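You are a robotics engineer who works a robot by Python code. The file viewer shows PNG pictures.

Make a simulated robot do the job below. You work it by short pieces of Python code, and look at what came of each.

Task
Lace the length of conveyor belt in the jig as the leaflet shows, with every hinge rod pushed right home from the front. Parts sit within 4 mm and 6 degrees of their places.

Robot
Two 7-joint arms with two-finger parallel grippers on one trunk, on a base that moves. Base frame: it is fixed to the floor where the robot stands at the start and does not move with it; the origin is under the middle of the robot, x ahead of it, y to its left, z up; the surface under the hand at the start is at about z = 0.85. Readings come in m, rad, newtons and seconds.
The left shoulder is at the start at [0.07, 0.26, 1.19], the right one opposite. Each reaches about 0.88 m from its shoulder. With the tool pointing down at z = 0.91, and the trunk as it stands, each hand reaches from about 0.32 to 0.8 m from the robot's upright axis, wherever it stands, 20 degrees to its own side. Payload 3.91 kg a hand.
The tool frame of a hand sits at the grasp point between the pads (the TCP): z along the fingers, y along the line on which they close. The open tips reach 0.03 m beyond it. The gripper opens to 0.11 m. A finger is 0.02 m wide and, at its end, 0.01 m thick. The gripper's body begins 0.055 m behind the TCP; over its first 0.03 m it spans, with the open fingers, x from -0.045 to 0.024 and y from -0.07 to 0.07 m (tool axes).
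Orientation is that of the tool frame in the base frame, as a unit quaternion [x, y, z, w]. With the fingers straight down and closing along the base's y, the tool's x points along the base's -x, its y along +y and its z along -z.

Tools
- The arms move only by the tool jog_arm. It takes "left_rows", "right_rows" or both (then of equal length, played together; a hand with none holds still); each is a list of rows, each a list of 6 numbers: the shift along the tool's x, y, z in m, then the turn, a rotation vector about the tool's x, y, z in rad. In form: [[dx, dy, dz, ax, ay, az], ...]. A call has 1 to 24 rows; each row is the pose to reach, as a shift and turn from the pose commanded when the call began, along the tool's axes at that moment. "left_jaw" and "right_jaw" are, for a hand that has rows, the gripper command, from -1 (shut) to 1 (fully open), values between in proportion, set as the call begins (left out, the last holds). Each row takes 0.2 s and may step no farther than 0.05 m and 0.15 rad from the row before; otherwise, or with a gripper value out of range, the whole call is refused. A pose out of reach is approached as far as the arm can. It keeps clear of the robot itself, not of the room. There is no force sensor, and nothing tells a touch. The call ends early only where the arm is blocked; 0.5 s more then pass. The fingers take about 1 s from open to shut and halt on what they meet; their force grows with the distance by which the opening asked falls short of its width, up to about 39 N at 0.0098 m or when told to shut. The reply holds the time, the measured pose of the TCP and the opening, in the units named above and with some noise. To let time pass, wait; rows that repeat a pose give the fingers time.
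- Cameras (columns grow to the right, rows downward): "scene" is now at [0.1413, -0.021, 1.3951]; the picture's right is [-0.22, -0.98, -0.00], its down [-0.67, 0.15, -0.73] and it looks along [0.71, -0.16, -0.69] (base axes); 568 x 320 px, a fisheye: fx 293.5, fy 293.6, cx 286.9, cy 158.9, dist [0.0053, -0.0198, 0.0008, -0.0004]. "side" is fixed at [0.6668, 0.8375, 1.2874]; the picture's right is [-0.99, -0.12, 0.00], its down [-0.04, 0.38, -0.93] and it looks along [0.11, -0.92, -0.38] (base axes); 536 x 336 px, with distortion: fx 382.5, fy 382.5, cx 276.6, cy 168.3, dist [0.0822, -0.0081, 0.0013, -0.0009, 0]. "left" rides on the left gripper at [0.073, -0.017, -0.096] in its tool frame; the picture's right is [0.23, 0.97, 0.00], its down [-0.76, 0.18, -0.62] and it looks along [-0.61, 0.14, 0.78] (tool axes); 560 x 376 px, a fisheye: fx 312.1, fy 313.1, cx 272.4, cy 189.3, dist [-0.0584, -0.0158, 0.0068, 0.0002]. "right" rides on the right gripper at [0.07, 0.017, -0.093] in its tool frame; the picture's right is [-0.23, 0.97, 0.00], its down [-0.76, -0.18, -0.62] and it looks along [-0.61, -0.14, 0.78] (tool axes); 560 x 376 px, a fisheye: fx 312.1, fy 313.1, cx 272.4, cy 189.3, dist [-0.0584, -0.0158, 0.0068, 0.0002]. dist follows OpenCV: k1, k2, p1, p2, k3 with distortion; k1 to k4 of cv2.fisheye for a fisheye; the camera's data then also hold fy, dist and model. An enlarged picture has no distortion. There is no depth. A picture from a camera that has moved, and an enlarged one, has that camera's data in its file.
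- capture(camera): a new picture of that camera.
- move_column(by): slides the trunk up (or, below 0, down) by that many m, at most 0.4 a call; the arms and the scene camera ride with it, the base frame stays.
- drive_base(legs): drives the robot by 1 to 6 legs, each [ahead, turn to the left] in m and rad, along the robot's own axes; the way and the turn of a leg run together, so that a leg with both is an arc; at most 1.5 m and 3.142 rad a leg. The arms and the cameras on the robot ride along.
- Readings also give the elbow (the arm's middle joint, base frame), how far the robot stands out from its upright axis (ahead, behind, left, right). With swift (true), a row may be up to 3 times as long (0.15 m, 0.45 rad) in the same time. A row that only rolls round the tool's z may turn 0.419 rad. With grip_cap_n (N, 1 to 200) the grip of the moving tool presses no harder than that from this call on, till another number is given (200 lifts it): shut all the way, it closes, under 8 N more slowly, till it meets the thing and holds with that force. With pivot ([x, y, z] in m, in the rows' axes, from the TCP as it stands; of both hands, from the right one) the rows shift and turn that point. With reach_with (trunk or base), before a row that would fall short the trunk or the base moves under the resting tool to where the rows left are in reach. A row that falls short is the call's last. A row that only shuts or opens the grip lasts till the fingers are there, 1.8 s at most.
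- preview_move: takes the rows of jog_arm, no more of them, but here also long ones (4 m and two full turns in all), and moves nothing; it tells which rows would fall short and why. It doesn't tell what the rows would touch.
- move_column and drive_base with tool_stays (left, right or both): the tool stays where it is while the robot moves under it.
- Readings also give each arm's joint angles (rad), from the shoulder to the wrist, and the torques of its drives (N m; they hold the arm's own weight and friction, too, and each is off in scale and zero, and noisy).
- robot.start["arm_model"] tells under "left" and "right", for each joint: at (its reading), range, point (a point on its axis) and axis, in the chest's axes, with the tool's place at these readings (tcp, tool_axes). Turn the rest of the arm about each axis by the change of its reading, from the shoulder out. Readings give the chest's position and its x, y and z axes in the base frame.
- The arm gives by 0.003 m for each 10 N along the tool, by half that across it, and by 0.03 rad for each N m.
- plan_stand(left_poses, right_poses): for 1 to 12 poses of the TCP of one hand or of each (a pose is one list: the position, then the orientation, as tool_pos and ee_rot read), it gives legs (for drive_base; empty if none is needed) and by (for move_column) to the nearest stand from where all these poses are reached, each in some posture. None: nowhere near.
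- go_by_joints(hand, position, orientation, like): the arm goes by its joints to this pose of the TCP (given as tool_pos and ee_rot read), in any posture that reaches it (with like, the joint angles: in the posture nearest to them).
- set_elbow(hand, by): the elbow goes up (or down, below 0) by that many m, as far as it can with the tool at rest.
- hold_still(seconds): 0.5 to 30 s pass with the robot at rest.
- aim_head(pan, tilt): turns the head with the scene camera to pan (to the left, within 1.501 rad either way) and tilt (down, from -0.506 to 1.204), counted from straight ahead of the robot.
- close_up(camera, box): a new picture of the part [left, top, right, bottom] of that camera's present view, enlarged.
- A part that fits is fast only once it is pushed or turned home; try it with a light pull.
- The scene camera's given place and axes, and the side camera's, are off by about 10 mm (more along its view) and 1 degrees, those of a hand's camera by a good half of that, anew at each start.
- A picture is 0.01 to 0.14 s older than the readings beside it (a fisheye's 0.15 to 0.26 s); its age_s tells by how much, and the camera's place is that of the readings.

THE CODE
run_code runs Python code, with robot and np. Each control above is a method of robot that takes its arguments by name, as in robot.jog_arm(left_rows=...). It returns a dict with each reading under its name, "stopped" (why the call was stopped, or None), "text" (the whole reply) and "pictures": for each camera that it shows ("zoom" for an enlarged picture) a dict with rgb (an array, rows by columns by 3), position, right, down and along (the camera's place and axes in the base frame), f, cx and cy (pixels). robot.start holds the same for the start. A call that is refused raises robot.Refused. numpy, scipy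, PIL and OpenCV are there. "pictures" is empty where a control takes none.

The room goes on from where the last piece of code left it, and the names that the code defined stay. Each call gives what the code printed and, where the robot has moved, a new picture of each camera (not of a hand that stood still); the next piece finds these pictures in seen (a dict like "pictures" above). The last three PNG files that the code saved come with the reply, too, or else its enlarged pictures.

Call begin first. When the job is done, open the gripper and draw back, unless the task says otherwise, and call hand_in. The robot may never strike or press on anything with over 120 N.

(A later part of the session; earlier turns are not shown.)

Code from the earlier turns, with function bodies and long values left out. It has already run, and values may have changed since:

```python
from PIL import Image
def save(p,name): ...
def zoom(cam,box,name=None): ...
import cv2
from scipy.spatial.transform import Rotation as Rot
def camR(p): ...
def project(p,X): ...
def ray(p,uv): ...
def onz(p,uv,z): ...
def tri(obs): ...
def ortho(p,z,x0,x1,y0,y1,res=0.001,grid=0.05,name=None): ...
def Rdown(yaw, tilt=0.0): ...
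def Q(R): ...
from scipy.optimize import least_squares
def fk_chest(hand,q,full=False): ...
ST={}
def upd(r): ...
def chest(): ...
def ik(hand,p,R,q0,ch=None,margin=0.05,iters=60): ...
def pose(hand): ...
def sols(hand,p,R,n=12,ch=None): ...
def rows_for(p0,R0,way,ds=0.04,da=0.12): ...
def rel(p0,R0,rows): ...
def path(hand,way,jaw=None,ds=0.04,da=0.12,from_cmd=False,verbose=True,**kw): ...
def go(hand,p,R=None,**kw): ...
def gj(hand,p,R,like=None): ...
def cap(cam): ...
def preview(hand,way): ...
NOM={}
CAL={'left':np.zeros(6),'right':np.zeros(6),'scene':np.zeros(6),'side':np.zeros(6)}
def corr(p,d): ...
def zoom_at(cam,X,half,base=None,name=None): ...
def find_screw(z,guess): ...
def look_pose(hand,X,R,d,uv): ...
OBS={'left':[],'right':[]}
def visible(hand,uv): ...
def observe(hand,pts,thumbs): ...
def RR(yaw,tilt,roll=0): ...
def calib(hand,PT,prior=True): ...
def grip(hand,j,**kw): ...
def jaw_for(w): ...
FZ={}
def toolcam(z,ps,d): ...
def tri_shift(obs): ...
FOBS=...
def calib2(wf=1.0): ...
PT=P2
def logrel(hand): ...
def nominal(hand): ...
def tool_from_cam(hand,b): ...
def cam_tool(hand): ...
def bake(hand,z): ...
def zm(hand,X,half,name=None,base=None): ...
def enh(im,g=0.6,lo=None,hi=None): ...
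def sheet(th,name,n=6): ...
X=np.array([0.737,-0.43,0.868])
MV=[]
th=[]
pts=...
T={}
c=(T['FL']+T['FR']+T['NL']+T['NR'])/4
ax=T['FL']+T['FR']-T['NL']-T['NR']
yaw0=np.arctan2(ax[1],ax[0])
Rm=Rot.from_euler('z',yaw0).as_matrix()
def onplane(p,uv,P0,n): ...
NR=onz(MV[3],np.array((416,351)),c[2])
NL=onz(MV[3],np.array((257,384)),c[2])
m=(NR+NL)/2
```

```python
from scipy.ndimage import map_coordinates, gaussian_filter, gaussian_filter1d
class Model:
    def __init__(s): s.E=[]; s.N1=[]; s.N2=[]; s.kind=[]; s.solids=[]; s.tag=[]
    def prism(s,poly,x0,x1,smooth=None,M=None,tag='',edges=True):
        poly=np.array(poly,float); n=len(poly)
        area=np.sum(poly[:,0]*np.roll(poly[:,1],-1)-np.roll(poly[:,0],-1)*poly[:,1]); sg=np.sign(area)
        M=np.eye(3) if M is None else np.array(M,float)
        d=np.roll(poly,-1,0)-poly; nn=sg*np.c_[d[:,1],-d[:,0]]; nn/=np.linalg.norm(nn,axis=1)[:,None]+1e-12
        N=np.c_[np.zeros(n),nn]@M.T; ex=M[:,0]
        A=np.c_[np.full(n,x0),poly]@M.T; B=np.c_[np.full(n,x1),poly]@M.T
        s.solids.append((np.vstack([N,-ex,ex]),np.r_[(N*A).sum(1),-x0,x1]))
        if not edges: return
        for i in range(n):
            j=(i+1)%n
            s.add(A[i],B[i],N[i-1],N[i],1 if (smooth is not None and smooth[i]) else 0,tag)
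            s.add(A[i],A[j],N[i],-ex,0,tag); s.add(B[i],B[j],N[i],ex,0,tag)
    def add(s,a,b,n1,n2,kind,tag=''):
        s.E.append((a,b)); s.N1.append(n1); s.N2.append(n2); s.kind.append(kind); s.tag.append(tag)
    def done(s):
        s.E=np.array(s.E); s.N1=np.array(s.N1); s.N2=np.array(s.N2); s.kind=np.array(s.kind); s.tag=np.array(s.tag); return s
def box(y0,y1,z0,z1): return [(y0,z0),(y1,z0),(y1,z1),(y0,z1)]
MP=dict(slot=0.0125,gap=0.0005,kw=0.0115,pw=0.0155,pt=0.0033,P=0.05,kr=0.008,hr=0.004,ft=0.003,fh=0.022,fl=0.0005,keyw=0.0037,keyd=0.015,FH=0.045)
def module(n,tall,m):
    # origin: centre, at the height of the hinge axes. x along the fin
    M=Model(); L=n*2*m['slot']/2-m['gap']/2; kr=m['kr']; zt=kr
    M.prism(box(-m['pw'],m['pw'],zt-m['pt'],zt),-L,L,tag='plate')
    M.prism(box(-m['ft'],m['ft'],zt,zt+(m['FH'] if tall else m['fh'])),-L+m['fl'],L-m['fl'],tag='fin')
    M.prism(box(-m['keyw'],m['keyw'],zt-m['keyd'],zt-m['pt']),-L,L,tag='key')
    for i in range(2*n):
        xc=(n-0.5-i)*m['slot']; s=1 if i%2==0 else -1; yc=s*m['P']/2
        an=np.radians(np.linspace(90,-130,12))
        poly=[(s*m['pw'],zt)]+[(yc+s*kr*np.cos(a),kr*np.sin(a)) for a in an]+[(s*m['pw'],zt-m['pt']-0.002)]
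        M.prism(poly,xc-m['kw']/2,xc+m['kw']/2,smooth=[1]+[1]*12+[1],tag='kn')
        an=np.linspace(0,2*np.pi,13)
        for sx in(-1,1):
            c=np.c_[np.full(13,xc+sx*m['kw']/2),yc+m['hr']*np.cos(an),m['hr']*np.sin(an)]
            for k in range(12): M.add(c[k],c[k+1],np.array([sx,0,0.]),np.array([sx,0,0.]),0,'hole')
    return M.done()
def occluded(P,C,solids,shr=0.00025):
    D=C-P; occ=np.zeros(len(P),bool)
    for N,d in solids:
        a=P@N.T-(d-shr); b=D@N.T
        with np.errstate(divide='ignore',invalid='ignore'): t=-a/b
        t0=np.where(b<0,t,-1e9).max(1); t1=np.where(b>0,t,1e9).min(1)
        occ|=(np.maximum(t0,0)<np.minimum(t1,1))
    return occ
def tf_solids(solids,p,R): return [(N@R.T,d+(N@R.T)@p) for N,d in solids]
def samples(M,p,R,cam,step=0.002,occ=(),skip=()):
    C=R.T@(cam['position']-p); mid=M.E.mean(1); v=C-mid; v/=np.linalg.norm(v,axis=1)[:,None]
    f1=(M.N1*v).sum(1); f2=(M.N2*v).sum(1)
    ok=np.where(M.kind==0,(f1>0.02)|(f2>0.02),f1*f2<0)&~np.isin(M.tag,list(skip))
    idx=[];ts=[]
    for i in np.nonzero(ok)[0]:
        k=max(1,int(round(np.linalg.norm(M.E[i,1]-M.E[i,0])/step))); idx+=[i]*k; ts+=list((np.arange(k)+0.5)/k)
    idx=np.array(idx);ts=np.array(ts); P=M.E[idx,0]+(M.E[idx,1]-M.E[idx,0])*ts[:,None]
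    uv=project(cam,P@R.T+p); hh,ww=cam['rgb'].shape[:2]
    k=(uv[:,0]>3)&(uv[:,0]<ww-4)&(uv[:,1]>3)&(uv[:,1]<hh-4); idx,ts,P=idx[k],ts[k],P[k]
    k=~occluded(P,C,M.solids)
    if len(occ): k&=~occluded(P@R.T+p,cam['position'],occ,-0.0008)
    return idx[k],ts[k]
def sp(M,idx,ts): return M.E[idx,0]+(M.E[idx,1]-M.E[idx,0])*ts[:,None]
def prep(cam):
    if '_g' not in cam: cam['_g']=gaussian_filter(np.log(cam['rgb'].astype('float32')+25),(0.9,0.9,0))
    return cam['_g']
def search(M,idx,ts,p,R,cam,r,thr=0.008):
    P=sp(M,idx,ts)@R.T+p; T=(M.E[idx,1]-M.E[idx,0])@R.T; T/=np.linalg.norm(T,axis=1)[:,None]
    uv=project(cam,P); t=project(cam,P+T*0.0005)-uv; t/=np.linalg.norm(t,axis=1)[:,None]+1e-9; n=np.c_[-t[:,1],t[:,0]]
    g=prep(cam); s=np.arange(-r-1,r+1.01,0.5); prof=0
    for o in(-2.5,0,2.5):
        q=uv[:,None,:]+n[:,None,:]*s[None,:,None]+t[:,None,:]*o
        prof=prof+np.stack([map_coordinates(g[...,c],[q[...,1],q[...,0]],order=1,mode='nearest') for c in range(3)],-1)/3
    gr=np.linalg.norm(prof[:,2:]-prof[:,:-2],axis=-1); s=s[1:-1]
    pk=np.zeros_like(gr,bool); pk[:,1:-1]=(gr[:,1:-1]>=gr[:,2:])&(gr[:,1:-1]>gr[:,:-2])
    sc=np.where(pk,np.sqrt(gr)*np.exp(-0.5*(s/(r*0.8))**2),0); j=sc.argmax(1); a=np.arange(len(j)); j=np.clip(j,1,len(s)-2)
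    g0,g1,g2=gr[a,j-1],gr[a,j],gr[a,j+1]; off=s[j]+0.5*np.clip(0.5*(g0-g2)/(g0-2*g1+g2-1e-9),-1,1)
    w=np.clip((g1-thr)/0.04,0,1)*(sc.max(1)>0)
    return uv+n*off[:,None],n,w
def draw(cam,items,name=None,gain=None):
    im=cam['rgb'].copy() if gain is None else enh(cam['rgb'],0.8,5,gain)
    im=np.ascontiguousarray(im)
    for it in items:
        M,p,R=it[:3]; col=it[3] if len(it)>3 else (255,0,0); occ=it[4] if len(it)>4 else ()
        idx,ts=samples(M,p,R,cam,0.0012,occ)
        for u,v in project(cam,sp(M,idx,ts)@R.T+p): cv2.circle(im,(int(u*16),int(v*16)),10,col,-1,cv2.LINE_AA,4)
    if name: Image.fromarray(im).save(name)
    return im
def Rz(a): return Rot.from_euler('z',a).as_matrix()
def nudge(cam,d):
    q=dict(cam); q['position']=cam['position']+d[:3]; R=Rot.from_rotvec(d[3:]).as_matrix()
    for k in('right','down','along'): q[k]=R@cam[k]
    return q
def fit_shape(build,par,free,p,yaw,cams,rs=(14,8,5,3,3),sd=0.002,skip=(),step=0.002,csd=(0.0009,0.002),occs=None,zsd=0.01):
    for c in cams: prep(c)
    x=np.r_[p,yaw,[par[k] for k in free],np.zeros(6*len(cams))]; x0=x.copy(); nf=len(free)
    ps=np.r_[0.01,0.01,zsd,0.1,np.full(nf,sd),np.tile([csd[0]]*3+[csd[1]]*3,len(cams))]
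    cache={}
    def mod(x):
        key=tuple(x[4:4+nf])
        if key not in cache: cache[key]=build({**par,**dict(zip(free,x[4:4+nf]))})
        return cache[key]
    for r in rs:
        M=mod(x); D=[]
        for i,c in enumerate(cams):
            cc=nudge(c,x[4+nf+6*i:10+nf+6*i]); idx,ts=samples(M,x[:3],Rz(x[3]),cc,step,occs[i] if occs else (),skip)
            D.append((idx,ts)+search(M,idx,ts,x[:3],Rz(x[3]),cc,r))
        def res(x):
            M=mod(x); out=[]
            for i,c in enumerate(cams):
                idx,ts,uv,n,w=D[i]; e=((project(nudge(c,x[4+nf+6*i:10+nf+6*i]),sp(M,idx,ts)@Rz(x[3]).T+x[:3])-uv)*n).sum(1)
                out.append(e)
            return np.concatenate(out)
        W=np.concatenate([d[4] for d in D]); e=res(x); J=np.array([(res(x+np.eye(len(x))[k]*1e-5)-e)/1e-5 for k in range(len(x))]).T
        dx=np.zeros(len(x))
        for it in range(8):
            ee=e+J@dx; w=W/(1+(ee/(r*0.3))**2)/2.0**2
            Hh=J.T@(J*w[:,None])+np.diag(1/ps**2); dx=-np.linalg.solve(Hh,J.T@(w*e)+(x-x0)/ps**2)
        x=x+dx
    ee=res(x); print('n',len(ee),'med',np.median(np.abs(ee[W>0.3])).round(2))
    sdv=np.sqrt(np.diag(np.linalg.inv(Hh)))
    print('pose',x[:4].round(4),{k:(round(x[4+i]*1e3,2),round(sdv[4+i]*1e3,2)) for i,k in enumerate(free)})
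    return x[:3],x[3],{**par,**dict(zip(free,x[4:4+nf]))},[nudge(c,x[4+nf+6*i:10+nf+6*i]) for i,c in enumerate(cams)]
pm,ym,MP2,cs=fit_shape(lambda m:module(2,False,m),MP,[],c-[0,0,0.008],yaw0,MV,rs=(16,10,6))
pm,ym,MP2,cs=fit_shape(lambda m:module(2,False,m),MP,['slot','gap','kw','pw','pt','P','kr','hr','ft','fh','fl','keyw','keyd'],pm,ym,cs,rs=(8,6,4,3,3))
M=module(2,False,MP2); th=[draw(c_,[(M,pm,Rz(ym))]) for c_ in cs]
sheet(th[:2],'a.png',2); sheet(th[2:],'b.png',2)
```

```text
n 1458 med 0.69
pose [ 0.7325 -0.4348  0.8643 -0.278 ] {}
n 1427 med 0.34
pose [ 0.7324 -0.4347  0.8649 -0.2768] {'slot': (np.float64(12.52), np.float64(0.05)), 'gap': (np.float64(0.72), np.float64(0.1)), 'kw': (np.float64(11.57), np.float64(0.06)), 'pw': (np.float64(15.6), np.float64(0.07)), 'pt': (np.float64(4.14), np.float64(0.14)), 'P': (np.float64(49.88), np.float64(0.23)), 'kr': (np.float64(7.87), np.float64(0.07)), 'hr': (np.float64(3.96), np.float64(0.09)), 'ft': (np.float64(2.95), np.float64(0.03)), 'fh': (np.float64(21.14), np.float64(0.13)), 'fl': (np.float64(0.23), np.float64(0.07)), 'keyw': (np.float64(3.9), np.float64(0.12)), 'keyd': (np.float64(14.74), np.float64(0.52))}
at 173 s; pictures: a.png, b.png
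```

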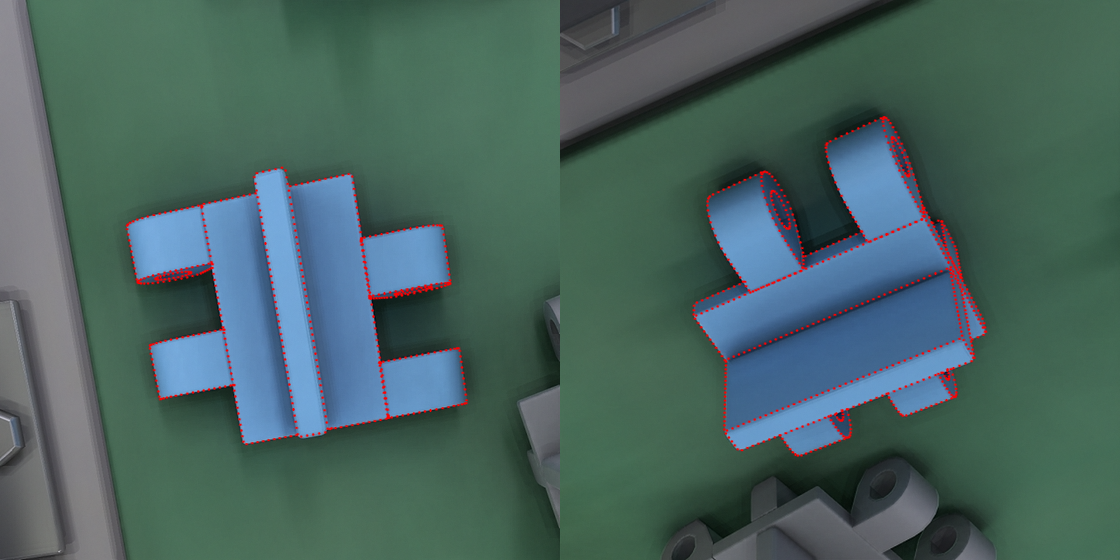

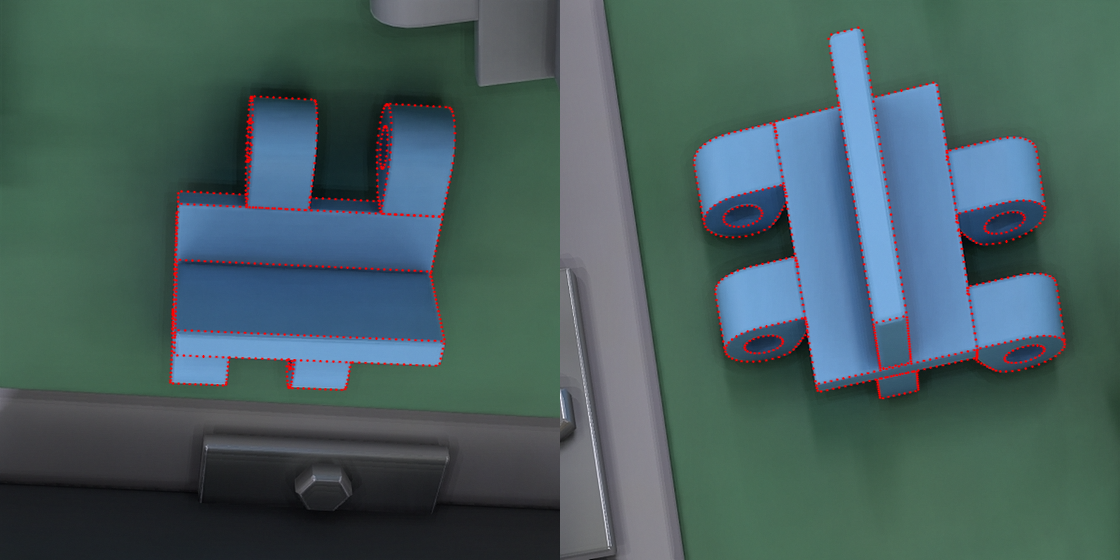

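```python
def toolcam(z,ps,d,hand=None):
    q=dict(z); p,R=NOM[hand]; q['position']=p+R@d[:3]
    q['right'],q['down'],q['along']=(R@Rot.from_rotvec(d[3:]).as_matrix()).T
    return q
def calib2(wf=1.0):
    keys=sorted({o[0] for h in OBS for o in OBS[h]})
    def res(x,split=False):
        out=[];fo=[]
        for hi,hand in enumerate(('left','right')):
            d=x[6*hi:6*hi+6]
            for k,z,uv in OBS[hand]:
                X=x[15+3*keys.index(k):18+3*keys.index(k)]
                c=corr(z,d); dd=ray(c,uv); v=X-c['position']
                out+=list((v-(v@dd)*dd)*1000/0.85)
            for nm,uv,sy,sx in FOBS[hand]:
                z,ps,w=FZ[(hand,nm)]; c=toolcam(z,ps,d,hand); X=np.array([sx*x[12],sy*(w/2+x[14]),x[13]])
                dd=ray(c,uv); v=X-c['position']; fo+=list(wf*(v-(v@dd)*dd)*1000/0.25)
        pr=list(x[:3]/0.006)+list(x[3:6]/0.01)+list(x[6:9]/0.006)+list(x[9:12]/0.01)+[(x[12]-0.009)/0.001,(x[13]-0.0297)/0.0005,x[14]/0.001]
        pr+=[(x[17+3*i]-np.mean(x[17::3]))/0.0002 for i in range(len(keys))]
        if split: return np.array(out),np.array(fo)
        return np.array(out+fo+pr)
    x0=np.r_[CAL['left'],CAL['right'],0.009,0.03,0,np.concatenate([PT[k] for k in keys])]
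    s=least_squares(res,x0,x_scale=0.001); C=np.linalg.inv(s.jac.T@s.jac)
    print(s.x[:15].round(4)); print(np.sqrt(np.diag(C))[:18].round(4))
    o,f=res(s.x,True); print((np.linalg.norm(o.reshape(-1,3),axis=1)*0.85).round(2)); print((np.linalg.norm(f.reshape(-1,3),axis=1)*0.25).round(2))
    P={k:s.x[15+3*i:18+3*i] for i,k in enumerate(keys)}
    for k in P: print(k,P[k].round(4))
    return s.x,P
x,P2=calib2()
```

```text
[-0.0064  0.0015 -0.0098  0.0048  0.006   0.0016 -0.0033 -0.0013 -0.0162
  0.0016  0.0132  0.0031  0.0094  0.0298  0.0005]
[0.0005 0.0007 0.001  0.0036 0.0033 0.0029 0.0004 0.0006 0.001  0.0031
 0.002  0.002  0.0001 0.0005 0.0002 0.0003 0.0003 0.0008]
[0.55 0.6  1.45 0.57 1.01 1.75 0.54 0.25 1.44 0.74 0.46 0.9  0.31 0.14
 0.86 0.67 0.4  1.12 0.52 0.37 0.51 1.32 0.82 0.28 0.63 0.28 1.19 0.6 ]
[0.26 0.17 0.21 0.15 0.22 0.18 0.28 0.25 0.26 0.26 0.4  0.49]
A [0.6382 0.1386 0.8546]
B [0.724  0.4118 0.8546]
C [ 0.4955 -0.3183  0.8547]
D [ 0.41   -0.5917  0.8546]
E [ 0.8802 -0.4386  0.8546]
F [ 0.7945 -0.7141  0.8546]
at 173 s; pictures: none, as the robot has not moved
```

```python
CAL['left']=x[:6].copy(); CAL['right']=x[6:12].copy(); PT=P2
MP=dict(slot=0.0125,gap=0.0007,kw=0.0115,pw=0.0156,pt=0.004,P=0.05,kr=0.0079,hr=0.004,ft=0.00295,fh=0.0213,fl=0.0002,keyw=0.0039,keyd=0.0155,FH=0.045)
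H=-0.305
JP=np.array([0.803,-0.138,0.888]); JR=Rz(H)
def J(x,y,z=0): return JP+JR@np.array([x,y,z])
JV=[]; th=[]
go('right',[0.68,-0.35,1.05],RR(0,-0.4))
for X,yaw,tilt,d,uv,half in ((J(0.045,-0.14),0,-0.6,0.24,(280,70),68),(J(-0.05,-0.14),0,-0.3,0.24,(280,90),68),(J(-0.06,-0.14),1.3,0.1,0.24,(280,150),45),(J(0.06,-0.14),1.3,-0.1,0.23,(280,150),45),(J(0.06,-0.1),0,-0.75,0.3,(280,30),30),(J(0.0,0),0,-0.5,0.26,(280,100),100),(J(0.0,0.11),0,-0.5,0.26,(280,100),100)):
    R=RR(yaw,tilt); p=look_pose('right',X,R,d,uv); e=ik('right',p,R,ST['right_joint angles'])[1]; print(p.round(3),e)
    if e>0.005 or p[2]<0.97: continue
    go('right',p,R); upd(robot.hold_still(seconds=0.5))
    z=zm('right',X,half); JV.append(z); th.append(enh(z['rgb'],0.9,15,130))
sheet(th[:2],'a.png',2); sheet(th[2:4],'b.png',2); sheet(th[4:],'c.png',3)
```

```text
err right [-1.2  1.3  1. ] [-0.     0.    -0.007]
[ 0.731 -0.255  1.   ] 5.857367576946699e-06
err right [-1.8 -2.3 -2.8] [ 0.002 -0.004  0.003]
[ 0.689 -0.245  1.018] 9.60550624363603e-07
err right [ 0.8 -0.6  3.5] [-0.005  0.     0.002]
[ 0.743 -0.203  0.994] 7.065035113911584e-06
[ 0.843 -0.261  0.995] 0.00012216531116104247
err right [-1.9  0.6  1.6] [ 0.002 -0.004  0.005]
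[ 0.686 -0.192  1.021] 2.1326525333139337e-06
err right [3.1 0.7 0.6] [-0.004  0.003 -0.003]
[ 0.758 -0.123  1.031] 8.568217728471609e-07
err right [-0.8 -5.4 -2.4] [ 0.006 -0.004  0.002]
[ 0.791 -0.018  1.031] 2.498900774862187e-05
err right [-0.8  1.9  2.5] [-0.001  0.001  0.002]
at 191 s; pictures: scene, right, side, a.png, b.png, c.png
```

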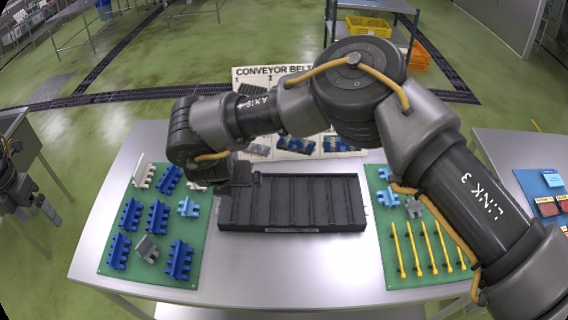

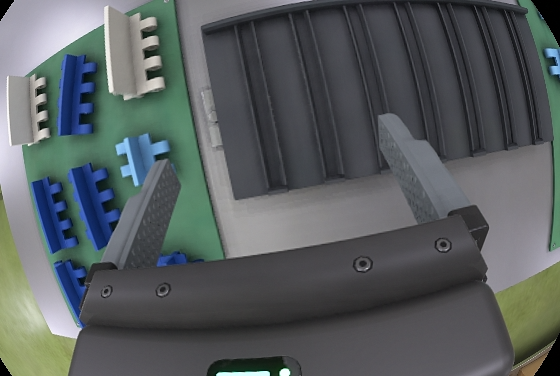

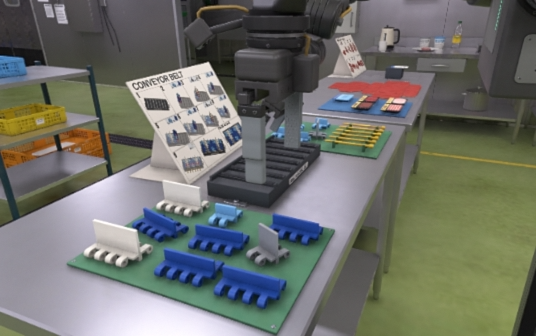

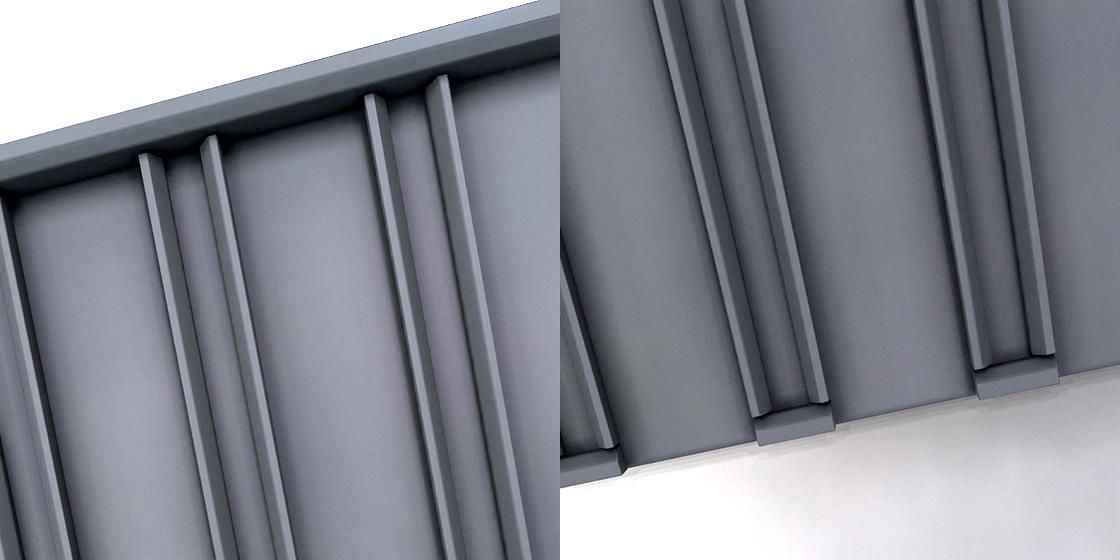

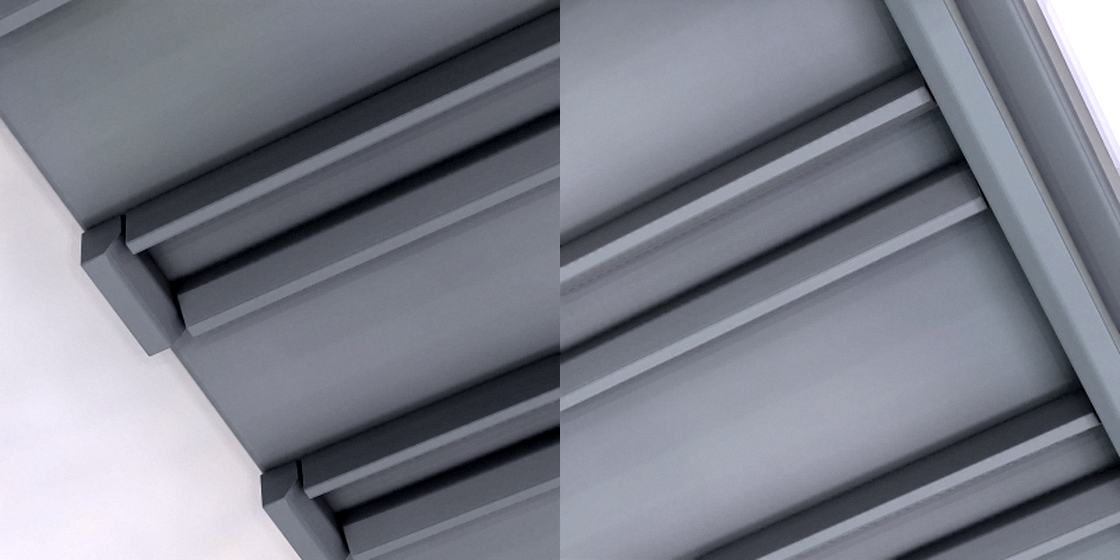

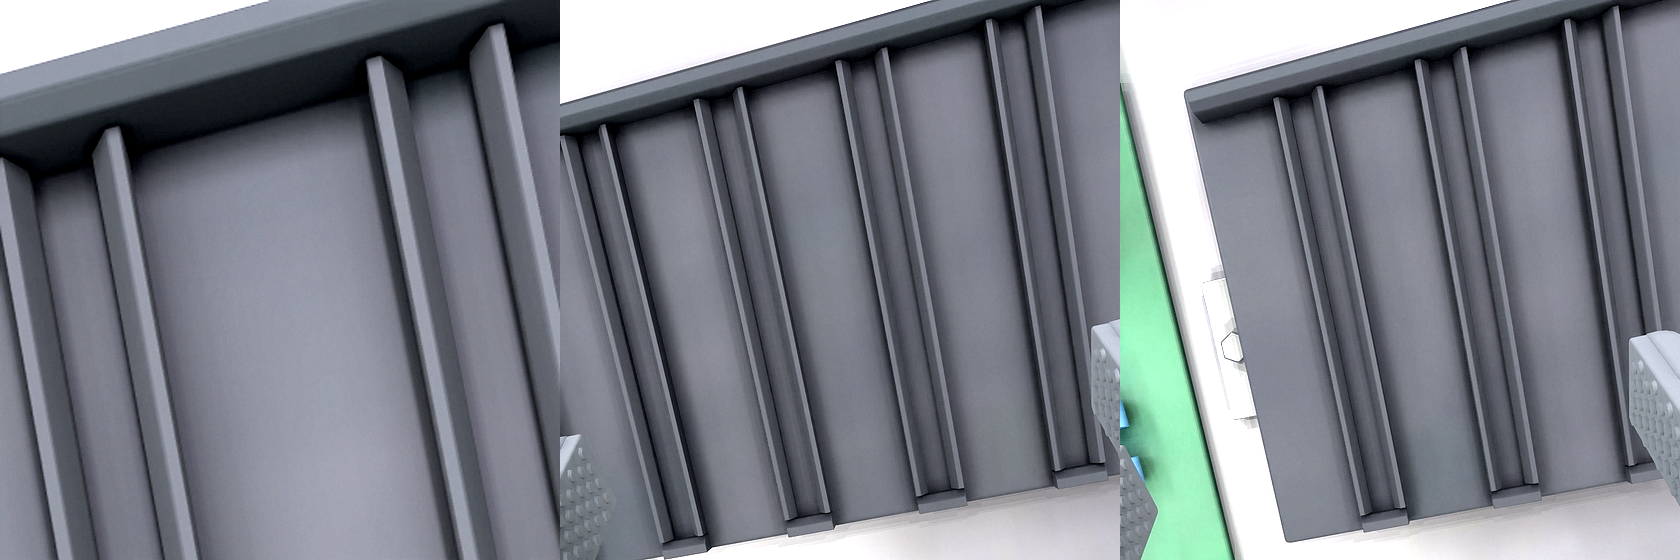

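```python
JPAR=dict(P=0.05,gi=0.0045,go=0.0087,gt=0.0068,rh=0.008,rc=0.004,xf=0.0755,xb=0.0755,sw=0.009,sl=0.006,sh=0.008,sc=0.003,sch=0.004,wt=0.008,wh=0.018,wc=0.003,wch=0.004,W=0.192,Wl=0.188,bb=0.012,hb=0.04)
My=np.array([[0,1,0],[1,0,0],[0,0,1.]])
def jig(j):
    M=Model()
    M.prism(box(-j['W'],j['W'],-j['hb'],0),-j['xf']-j['sl'],j['xf']+j['bb'],tag='body')
    for g in range(-3,4):
        y=g*j['P']
        for s in(-1,1):
            M.prism([(y+s*j['gi'],0),(y+s*j['go'],0),(y+s*j['go'],j['rh']),(y+s*j['gt'],j['rh']),(y+s*j['gi'],j['rh']-j['rc'])],-j['xf'],j['xf'],tag='rail')
        x=-j['xf']
        M.prism([(x,0),(x-j['sl'],0),(x-j['sl'],j['sh']),(x-j['sc'],j['sh']),(x,j['sh']-j['sch'])],y-j['sw'],y+j['sw'],M=My,tag='stop')
    x=j['xf']
    M.prism([(x,0),(x+j['wt'],0),(x+j['wt'],j['wh']),(x+j['wc'],j['wh']),(x,j['wh']-j['wch'])],-j['Wl'],j['Wl'],M=My,tag='wall')
    return M.done()
for z in (0.89,0.895,0.9):
    a=onz(JV[5],np.array([[665-560,559],[789-560,537],[920-560,513],[1058-560,487]]),z); print(z,np.linalg.norm(np.diff(a,axis=0),axis=1),a[2])
a=onz(JV[1],np.array([[419,400],[499,384],[198,446],[275,430]]),0.897); print(a, (a-JP)@JR)
a=onz(JV[0],np.array([[365,95],[447,75]]),0.897); print(a, (a-JP)@JR)
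a=onz(JV[6],np.array([[1363-1120,533],[1408-1120,524],[1274-1120,98],[1322-1120,87]]),0.897); print(a, (a-JP)@JR)
a=onz(JV[6],np.array([[1285-1120,542]]),0.889); print(a, (a-JP)@JR)
```

```text
0.89 [0.05167448 0.05199371 0.05205881] [ 0.72459939 -0.13097056  0.89      ]
0.895 [0.0507202  0.05103354 0.05109743] [ 0.72549906 -0.13133914  0.895     ]
0.9 [0.04976592 0.05007336 0.05013606] [ 0.72639872 -0.13170771  0.9       ]
[[ 0.68153649 -0.27546314  0.897     ]
 [ 0.67611459 -0.29223472  0.897     ]
 [ 0.69667553 -0.22732892  0.897     ]
 [ 0.69130742 -0.24437674  0.897     ]] [[-0.07457836 -0.16759347  0.009     ]
 [-0.07471363 -0.18521914  0.009     ]
 [-0.0745924  -0.11713463  0.009     ]
 [-0.07459342 -0.13500765  0.009     ]]
[[ 0.83234392 -0.32324501  0.897     ]
 [ 0.82682397 -0.33991739  0.897     ]] [[ 0.08361742 -0.16788361  0.009     ]
 [ 0.08335883 -0.18544411  0.009     ]]
[[ 0.77197106  0.01440079  0.897     ]
 [ 0.76693306 -0.00269061  0.897     ]
 [ 0.9232521  -0.03370877  0.897     ]
 [ 0.9175236  -0.05010032  0.897     ]] [[-0.07536178  0.13604925  0.009     ]
 [-0.07503483  0.11823379  0.009     ]
 [ 0.08338416  0.13558875  0.009     ]
 [ 0.08284231  0.1182335   0.009     ]]
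[[0.78250399 0.04580473 0.889     ]] [[-0.07474536  0.16916677  0.001     ]]
at 191 s; pictures: none, as the robot has not moved
```

```python
JP=J(0.0072,-0.0245,0); JP[2]=0.891
def grip_solids(w):
    M=Model()
    for s in(-1,1):
        M.prism([(s*(w/2-0.001),0.031),(s*(w/2+0.0105),0.031),(s*(w/2+0.0115),0.004),(s*(w/2-0.001),0.004)],-0.0105,0.0105,edges=False)
        M.prism([(s*(w/2-0.001),0.006),(s*(w/2+0.017),0.006),(s*(w/2+0.02),-0.06),(s*(w/2-0.001),-0.06)],-0.0125,0.0125,edges=False)
    M.prism(box(-0.07,0.07,-0.09,-0.052),-0.045,0.024,edges=False)
    return M.solids
def tool_of(hand,cam):
    cp,cR=cam_tool(hand); R=camR(cam)@cR.T; return cam['position']-R@cp,R
occs=[tf_solids(grip_solids(0.11),*tool_of('right',c_)) for c_ in JV]
pj,yj,J2,cs=fit_shape(jig,JPAR,[],JP,H,JV,rs=(12,8,6),step=0.004,occs=occs)
pj,yj,J2,cs=fit_shape(jig,JPAR,['gi','go','gt','rh','rc','xf','sw','sl','sh','sc','sch','wt','wh','wc','wch','W','Wl','bb'],pj,yj,cs,rs=(10,8,6,4,3),step=0.003,occs=occs)
MJ=jig(J2); th=[draw(c_,[(MJ,pj,Rz(yj))],gain=130) for c_ in cs]
sheet(th[:2],'a.png',2); sheet(th[2:4],'b.png',2); sheet(th[4:],'c.png',3)
```

```text
n 4381 med 0.77
pose [ 0.8021 -0.1637  0.8905 -0.3045] {}
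n 5743 med 0.23
pose [ 0.8023 -0.1638  0.8926 -0.3037] {'gi': (np.float64(4.38), np.float64(0.01)), 'go': (np.float64(8.76), np.float64(0.01)), 'gt': (np.float64(6.97), np.float64(0.01)), 'rh': (np.float64(7.34), np.float64(0.06)), 'rc': (np.float64(3.77), np.float64(0.06)), 'xf': (np.float64(74.22), np.float64(0.05)), 'sw': (np.float64(8.77), np.float64(0.07)), 'sl': (np.float64(6.57), np.float64(0.07)), 'sh': (np.float64(7.76), np.float64(0.22)), 'sc': (np.float64(3.02), np.float64(0.1)), 'sch': (np.float64(1.16), np.float64(0.38)), 'wt': (np.float64(7.19), np.float64(0.07)), 'wh': (np.float64(16.91), np.float64(0.19)), 'wc': (np.float64(3.16), np.float64(0.1)), 'wch': (np.float64(1.38), np.float64(0.19)), 'W': (np.float64(191.5), np.float64(0.12)), 'Wl': (np.float64(185.64), np.float64(0.37)), 'bb': (np.float64(11.06), np.float64(0.14))}
at 191 s; pictures: a.png, b.png, c.png
```

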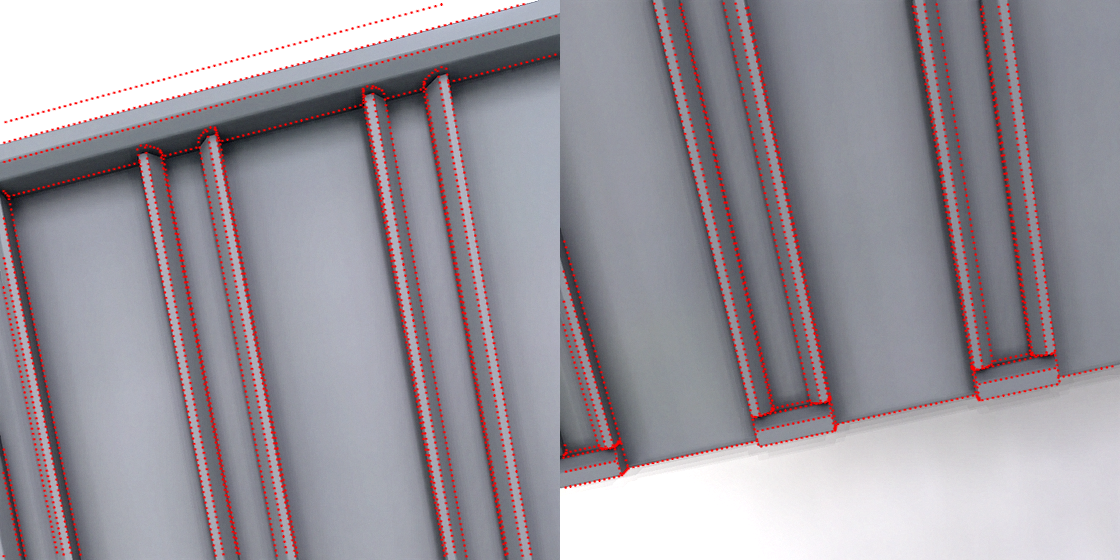

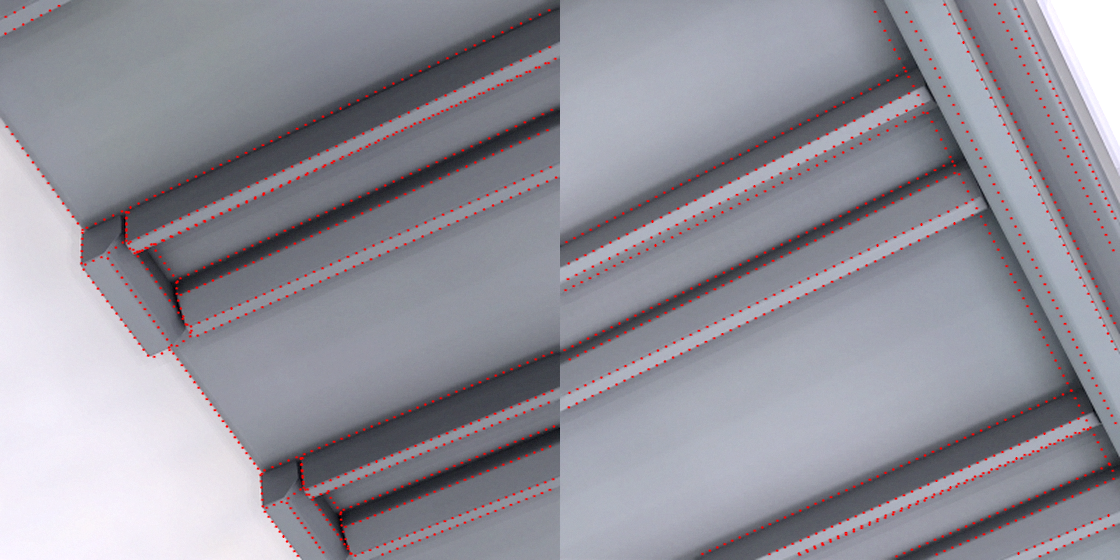

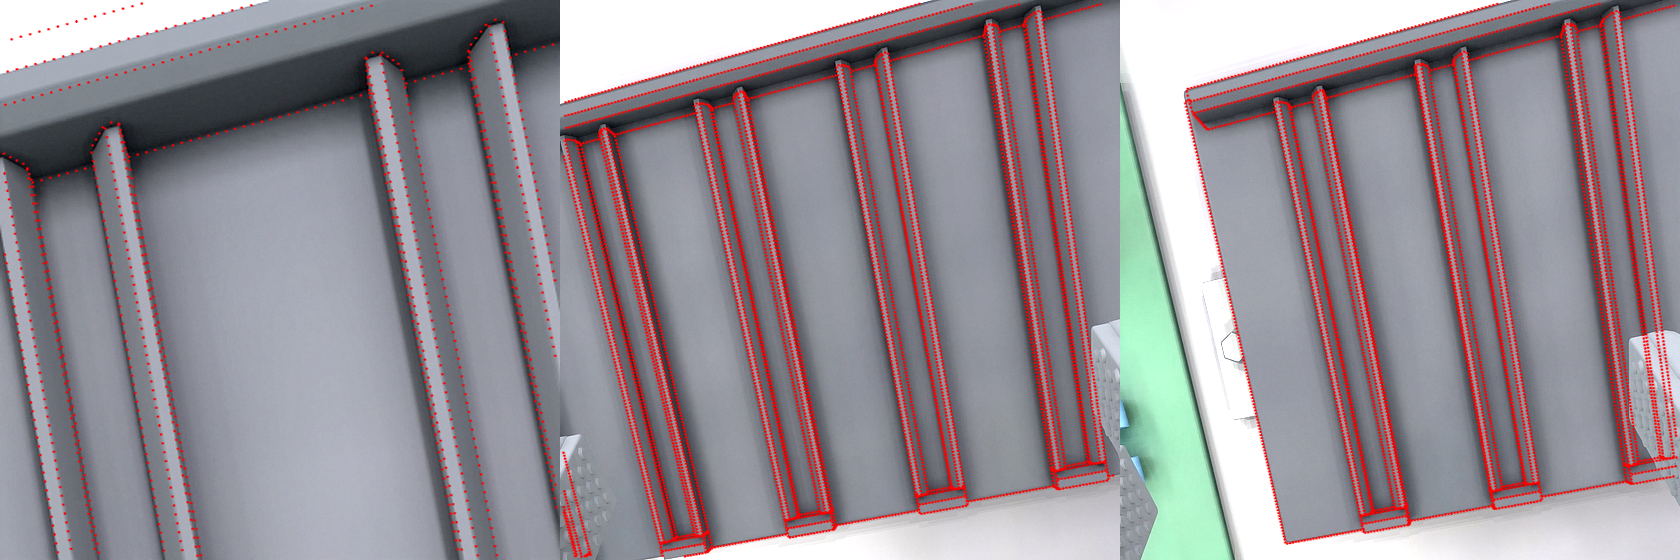

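```python
JV=cs; JP=pj; H=yj; JR=Rz(H)
def xz_line(cam,uvs):
    out=[]
    C=(cam['position']-JP)@JR
    for uv in uvs:
        d=ray(cam,np.array(uv,float))@JR; out.append(d[0]/d[2])
    return C[0],C[2],np.mean(out),out
def xz(a,b):
    x1,z1,s1,_=a; x2,z2,s2,_=b
    z=(x2-x1+s1*z1-s2*z2)/(s1-s2); return np.round([1e3*(x1+s1*(z-z1)),1e3*z],2)
def profile(cam,P0,P1,n=200,along=np.linspace(-0.01,0.01,15),dirv=None):
    dirv=JR[:,1] if dirv is None else dirv
    t=np.linspace(0,1,n); P=P0[None,None]+(P1-P0)[None,None]*t[:,None,None]+along[None,:,None]*dirv
    uv=project(cam,P); g=cam['rgb'].astype(float).mean(-1)
    return map_coordinates(g,[uv[...,1],uv[...,0]],order=1,mode='nearest').mean(1),P[:,len(along)//2]
from scipy.signal import find_peaks
for vi,yy in ((0,-0.125),(3,-0.125),(4,-0.075),(5,0.025)):
    pr,P=profile(JV[vi],J(0.062,yy,0.012),J(0.098,yy,0.012),n=361,along=np.linspace(-0.006,0.006,15)); g=np.gradient(gaussian_filter1d(np.log(pr),1.5))
    pk,_=find_peaks(np.abs(g),height=0.004); C=(JV[vi]['position']-JP)@JR
    print(vi,'C',C.round(4),[(round(62+k*0.1,1),round(g[k],3)) for k in pk])
Image.fromarray(np.hstack([enh(JV[0]['rgb'],0.9,15,130)[0:260],enh(JV[4]['rgb'],0.9,15,130)[0:260]])).save('a.png')
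Image.fromarray(cv2.resize(enh(JV[2]['rgb'],0.9,15,130)[180:380,50:250],None,fx=4,fy=4,interpolation=cv2.INTER_CUBIC)).save('b.png')
```

```text
0 C [-0.0356 -0.1251  0.2379] [(np.float64(62.3), np.float64(-0.009)), (np.float64(63.0), np.float64(-0.01)), (np.float64(64.7), np.float64(-0.017)), (np.float64(65.9), np.float64(-0.026)), (np.float64(67.5), np.float64(-0.058)), (np.float64(67.9), np.float64(-0.071)), (np.float64(68.5), np.float64(0.039)), (np.float64(70.5), np.float64(0.008)), (np.float64(72.3), np.float64(0.092)), (np.float64(75.6), np.float64(0.012)), (np.float64(76.6), np.float64(0.043)), (np.float64(79.4), np.float64(-0.011)), (np.float64(79.9), np.float64(0.206))]
3 C [ 0.0975 -0.0146  0.2169] [(np.float64(69.8), np.float64(-0.006)), (np.float64(71.1), np.float64(-0.01)), (np.float64(71.6), np.float64(-0.008)), (np.float64(73.8), np.float64(-0.03)), (np.float64(74.7), np.float64(-0.03)), (np.float64(75.4), np.float64(0.135)), (np.float64(77.6), np.float64(0.022)), (np.float64(81.1), np.float64(-0.043)), (np.float64(81.4), np.float64(0.005)), (np.float64(82.1), np.float64(-0.07)), (np.float64(82.8), np.float64(0.016)), (np.float64(83.7), np.float64(0.011))]
4 C [-0.1107 -0.0743  0.2623] [(np.float64(63.0), np.float64(-0.018)), (np.float64(63.5), np.float64(-0.017)), (np.float64(64.9), np.float64(-0.027)), (np.float64(65.9), np.float64(-0.111)), (np.float64(66.6), np.float64(0.037)), (np.float64(67.2), np.float64(0.021)), (np.float64(67.8), np.float64(0.008)), (np.float64(68.5), np.float64(0.005)), (np.float64(69.1), np.float64(0.006)), (np.float64(70.2), np.float64(0.006)), (np.float64(71.2), np.float64(0.006)), (np.float64(72.9), np.float64(0.092)), (np.float64(76.8), np.float64(0.012)), (np.float64(77.9), np.float64(0.042)), (np.float64(81.1), np.float64(0.152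))]
5 C [-0.0306  0.0038  0.2674] [(np.float64(65.7), np.float64(-0.007)), (np.float64(66.9), np.float64(-0.008)), (np.float64(68.7), np.float64(-0.02)), (np.float64(69.4), np.float64(-0.019)), (np.float64(70.0), np.float64(-0.019)), (np.float64(70.9), np.float64(-0.03)), (np.float64(71.8), np.float64(-0.073)), (np.float64(72.4), np.float64(0.026)), (np.float64(75.6), np.float64(0.061)), (np.float64(78.6), np.float64(0.007)), (np.float64(79.5), np.float64(0.041)), (np.float64(83.0), np.float64(-0.052)), (np.float64(83.6), np.float64(0.183)), (np.float64(84.3), np.float64(-0.007)), (np.float64(84.9), np.float64(0.005)), (np.float64(85.8), np.float64(0.006)), (np.float64(87.6), np.float64(0.006))]
at 191 s; pictures: a.png, b.png
```

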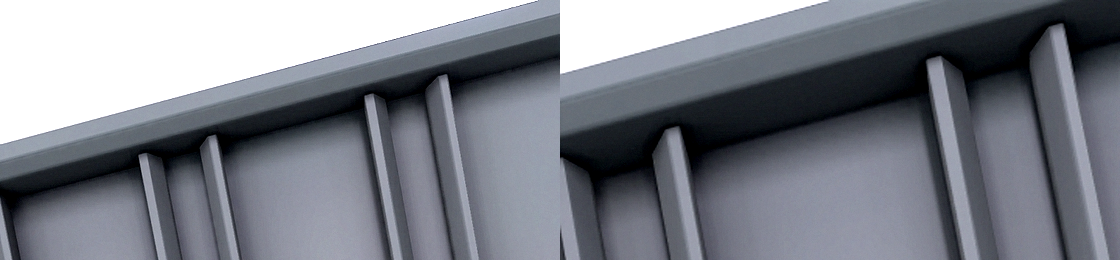

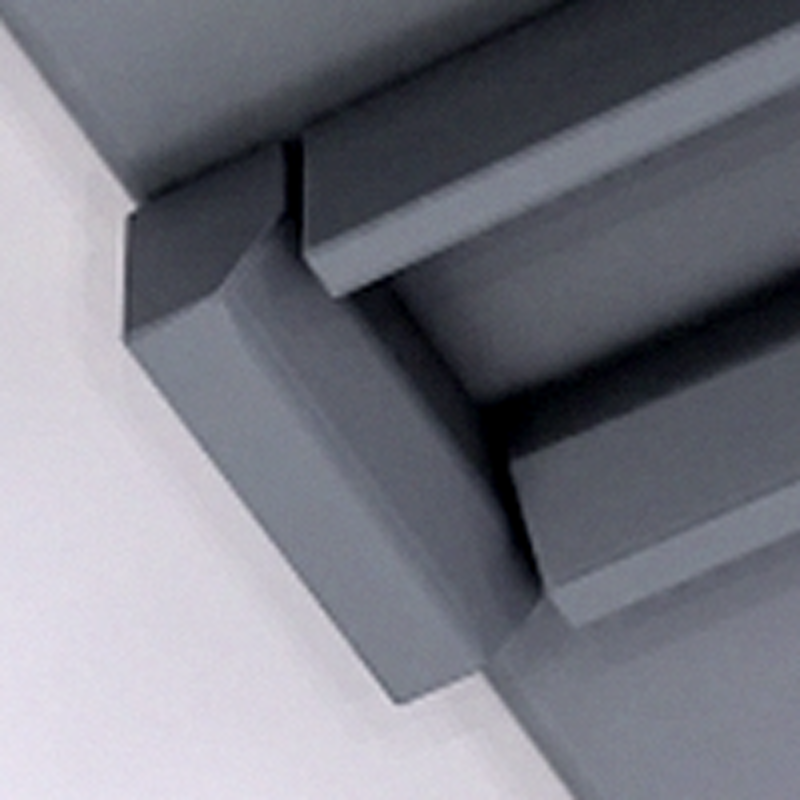

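```python
def jig(j):
    M=Model()
    M.prism(box(-j['W'],j['W'],-j['hb'],0),-j['xf']-j['sl'],j['xb']+j['bb'],tag='body')
    for g in range(-3,4):
        y=g*j['P']
        for s in(-1,1):
            M.prism([(y+s*j['gi'],0),(y+s*j['go'],0),(y+s*j['go'],j['rh']),(y+s*j['gt'],j['rh']),(y+s*j['gi'],j['rh']-j['rc'])],-j['xr'],j['xr2'],tag='rail')
        x=-j['xf']
        M.prism([(x,0),(x-j['sl'],0),(x-j['sl'],j['sh']),(x-j['sc'],j['sh']),(x,j['sh']-j['sch'])],y-j['sw'],y+j['sw'],M=My,tag='stop')
    x=j['xb']
    M.prism([(x,0),(x+j['wt'],0),(x+j['wt'],j['wh']),(x+j['wc'],j['wh']),(x,j['wh']-j['wch'])],-j['Wl'],j['Wl'],M=My,tag='wall')
    return M.done()
J3={**J2,'xf':0.075,'sl':0.006,'sc':0.0025,'sch':0.0036,'sh':0.0075,'xr':0.0742,'xr2':0.075,'xb':0.0756,'wt':0.006,'wh':0.0158,'wc':0.0025,'wch':0.0036,'bb':0.010}
cams=list(JV)
for i in(0,4): cams[i]=nudge(JV[i],np.r_[JR@[0.0033,0,0],0,0,0])
occs=[tf_solids(grip_solids(0.11),*tool_of('right',c_)) for c_ in cams]
pj,yj,J4,cs=fit_shape(jig,J3,['gi','go','gt','rh','rc','xr','xr2','xb','sw','sl','sh','sc','sch','wt','wh','wc','wch','W','Wl','bb'],JP,H,cams,rs=(5,4,4,3,3),step=0.002,occs=occs,sd=0.001)
MJ=jig(J4); th=[draw(c_,[(MJ,pj,Rz(yj))],gain=130) for c_ in cs]
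sheet(th[:2],'a.png',2); sheet(th[2:4],'b.png',2); sheet(th[4:],'c.png',3)
```

```text
n 8810 med 0.21
pose [ 0.8024 -0.1637  0.8927 -0.3036] {'gi': (np.float64(4.38), np.float64(0.01)), 'go': (np.float64(8.76), np.float64(0.01)), 'gt': (np.float64(6.97), np.float64(0.01)), 'rh': (np.float64(7.33), np.float64(0.05)), 'rc': (np.float64(3.77), np.float64(0.05)), 'xr': (np.float64(74.22), np.float64(0.08)), 'xr2': (np.float64(75.5), np.float64(0.09)), 'xb': (np.float64(76.3), np.float64(0.09)), 'sw': (np.float64(8.78), np.float64(0.05)), 'sl': (np.float64(5.94), np.float64(0.06)), 'sh': (np.float64(7.45), np.float64(0.15)), 'sc': (np.float64(2.44), np.float64(0.09)), 'sch': (np.float64(3.18), np.float64(0.28)), 'wt': (np.float64(6.03), np.float64(0.05)), 'wh': (np.float64(13.43), np.float64(0.1)), 'wc': (np.float64(2.51), np.float64(0.05)), 'wch': (np.float64(3.34), np.float64(0.1)), 'W': (np.float64(191.49), np.float64(0.1)), 'Wl': (np.float64(186.84), np.float64(0.3)), 'bb': (np.float64(10.14), np.float64(0.11))}
at 191 s; pictures: a.png, b.png, c.png
```

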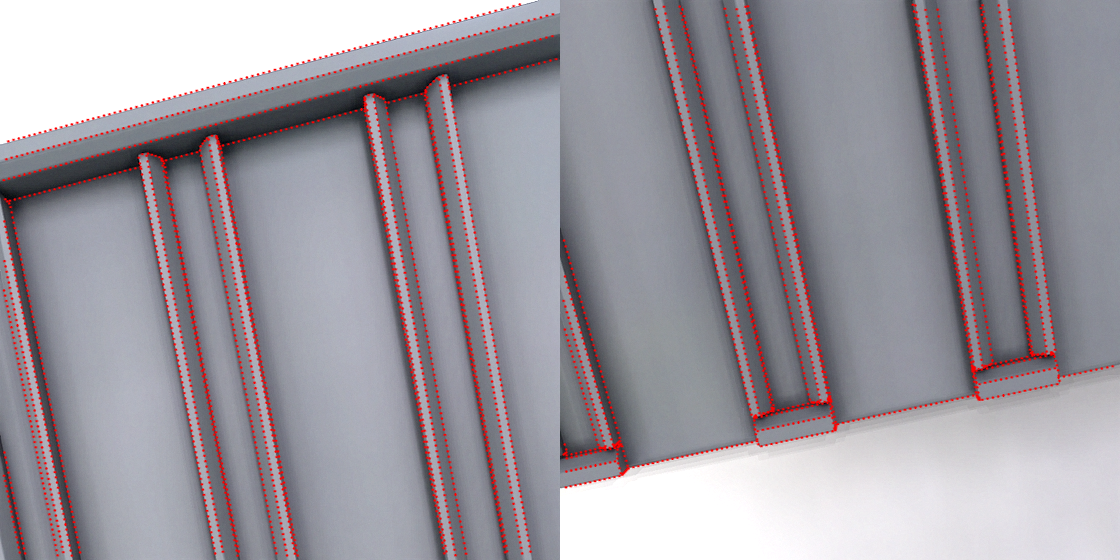

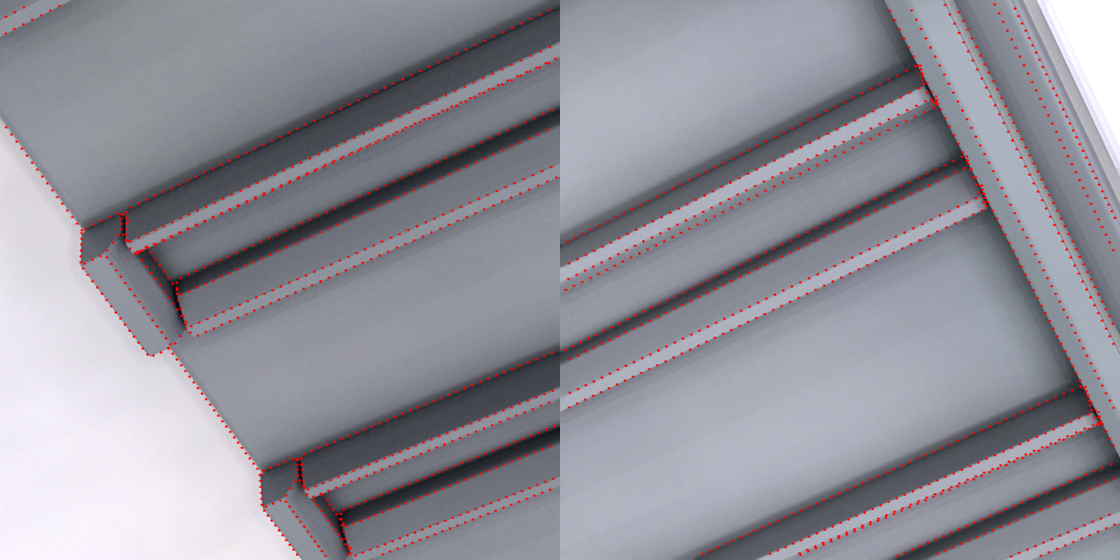

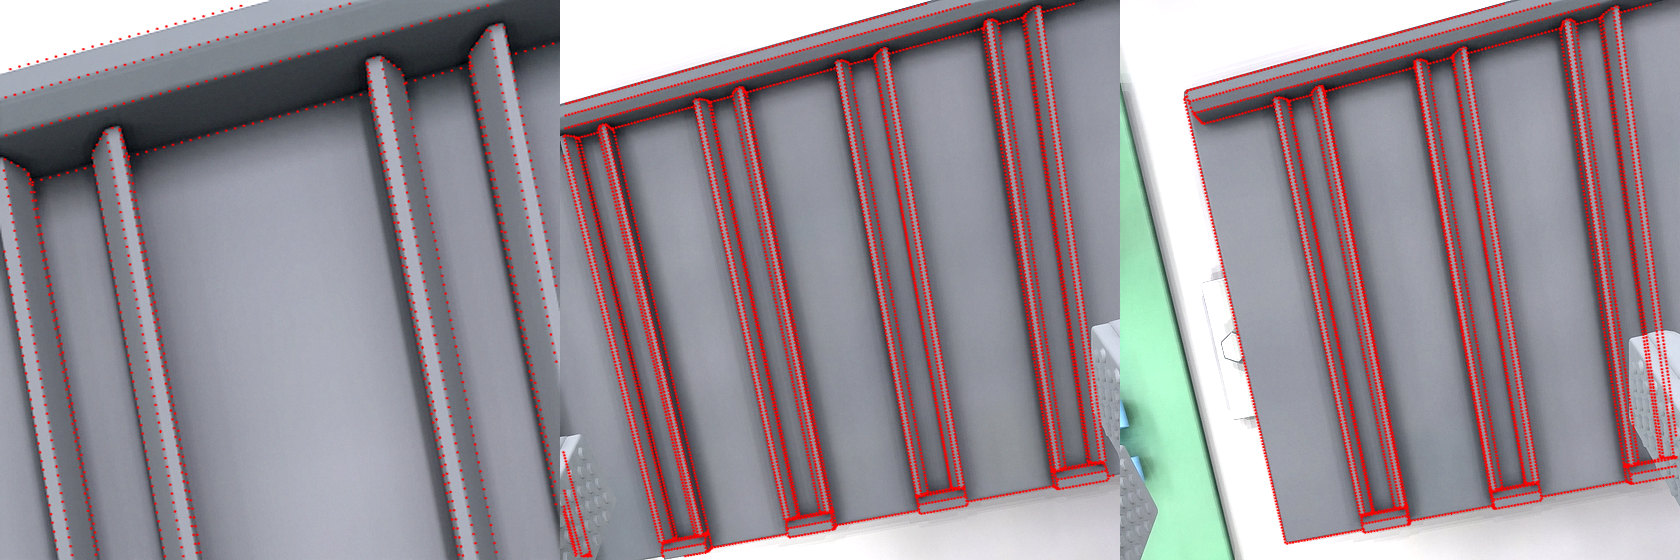

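```python
H=yj; JR=Rz(H); JP=pj+JR@[0.00065,0,0]
JPAR={**J4,'xf':0.07565,'xb':0.07565,'xr':0.07486,'xr2':0.07486,'Wl':0.187}
MJ=jig(JPAR); print(JP,H)
def park_pose(hand):
    cp,cR=chest(); s=1 if hand=='left' else -1; hd=ST['robot x, y, heading'][2]
    p=cp+cR@np.array([0.42,s*0.44,0]); p[2]=1.12
    return p,Rdown(hd+np.pi,0)
def park(hand):
    p,R=park_pose(hand); p0,R0=pose(hand); up=p0.copy(); up[2]=max(p0[2],1.05)
    return path(hand,[(up,R0),(p,R)],verbose=False)
park('right')
upd(robot.aim_head(pan=-0.03,tilt=0.9)); upd(robot.hold_still(seconds=0.5))
def calib_scene():
    b=cap('scene'); ob=[]
    for k,X in PT.items():
        z=zoom_at('scene',X,14,b); f=find_screw(z,project(corr(z,CAL['scene']),X))
        if f is not None and f[0]<250: ob.append((X,z,f[1]))
    return ob
SOB=calib_scene(); print(len(SOB))
def fit_cam(ob,d0):
    def res(d):
        o=[]
        for X,z,uv in ob:
            c=corr(z,d); dd=ray(c,uv); v=X-c['position']; o+=list((v-(v@dd)*dd)/0.0005)
        return np.r_[o,d[:3]/0.015,d[3:]/0.02]
    s=least_squares(res,d0,x_scale=0.001); print(s.x.round(4),(np.linalg.norm(s.fun[:-6].reshape(-1,3),axis=1)*0.5).round(2)); return s.x
CAL['scene']=fit_cam(SOB,CAL['scene'])
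zl=zm('scene',[0.85,0.22,0.87],80); zr=zm('scene',[0.7,-0.52,0.87],75)
ortho(zl,0.87,0.6,1.1,0.0,0.45,res=0.0006,name='a.png'); ortho(zr,0.87,0.4,0.92,-0.72,-0.3,res=0.0006,name='b.png')
```

```text
[ 0.80297187 -0.16387212  0.89270252] -0.3035507241528476
6
[ 0.0087 -0.0046  0.0017 -0.0045  0.0094  0.0155] [0.35 0.13 0.43 0.43 0.29 0.37]
at 196 s; pictures: scene, right, side, a.png, b.png
```

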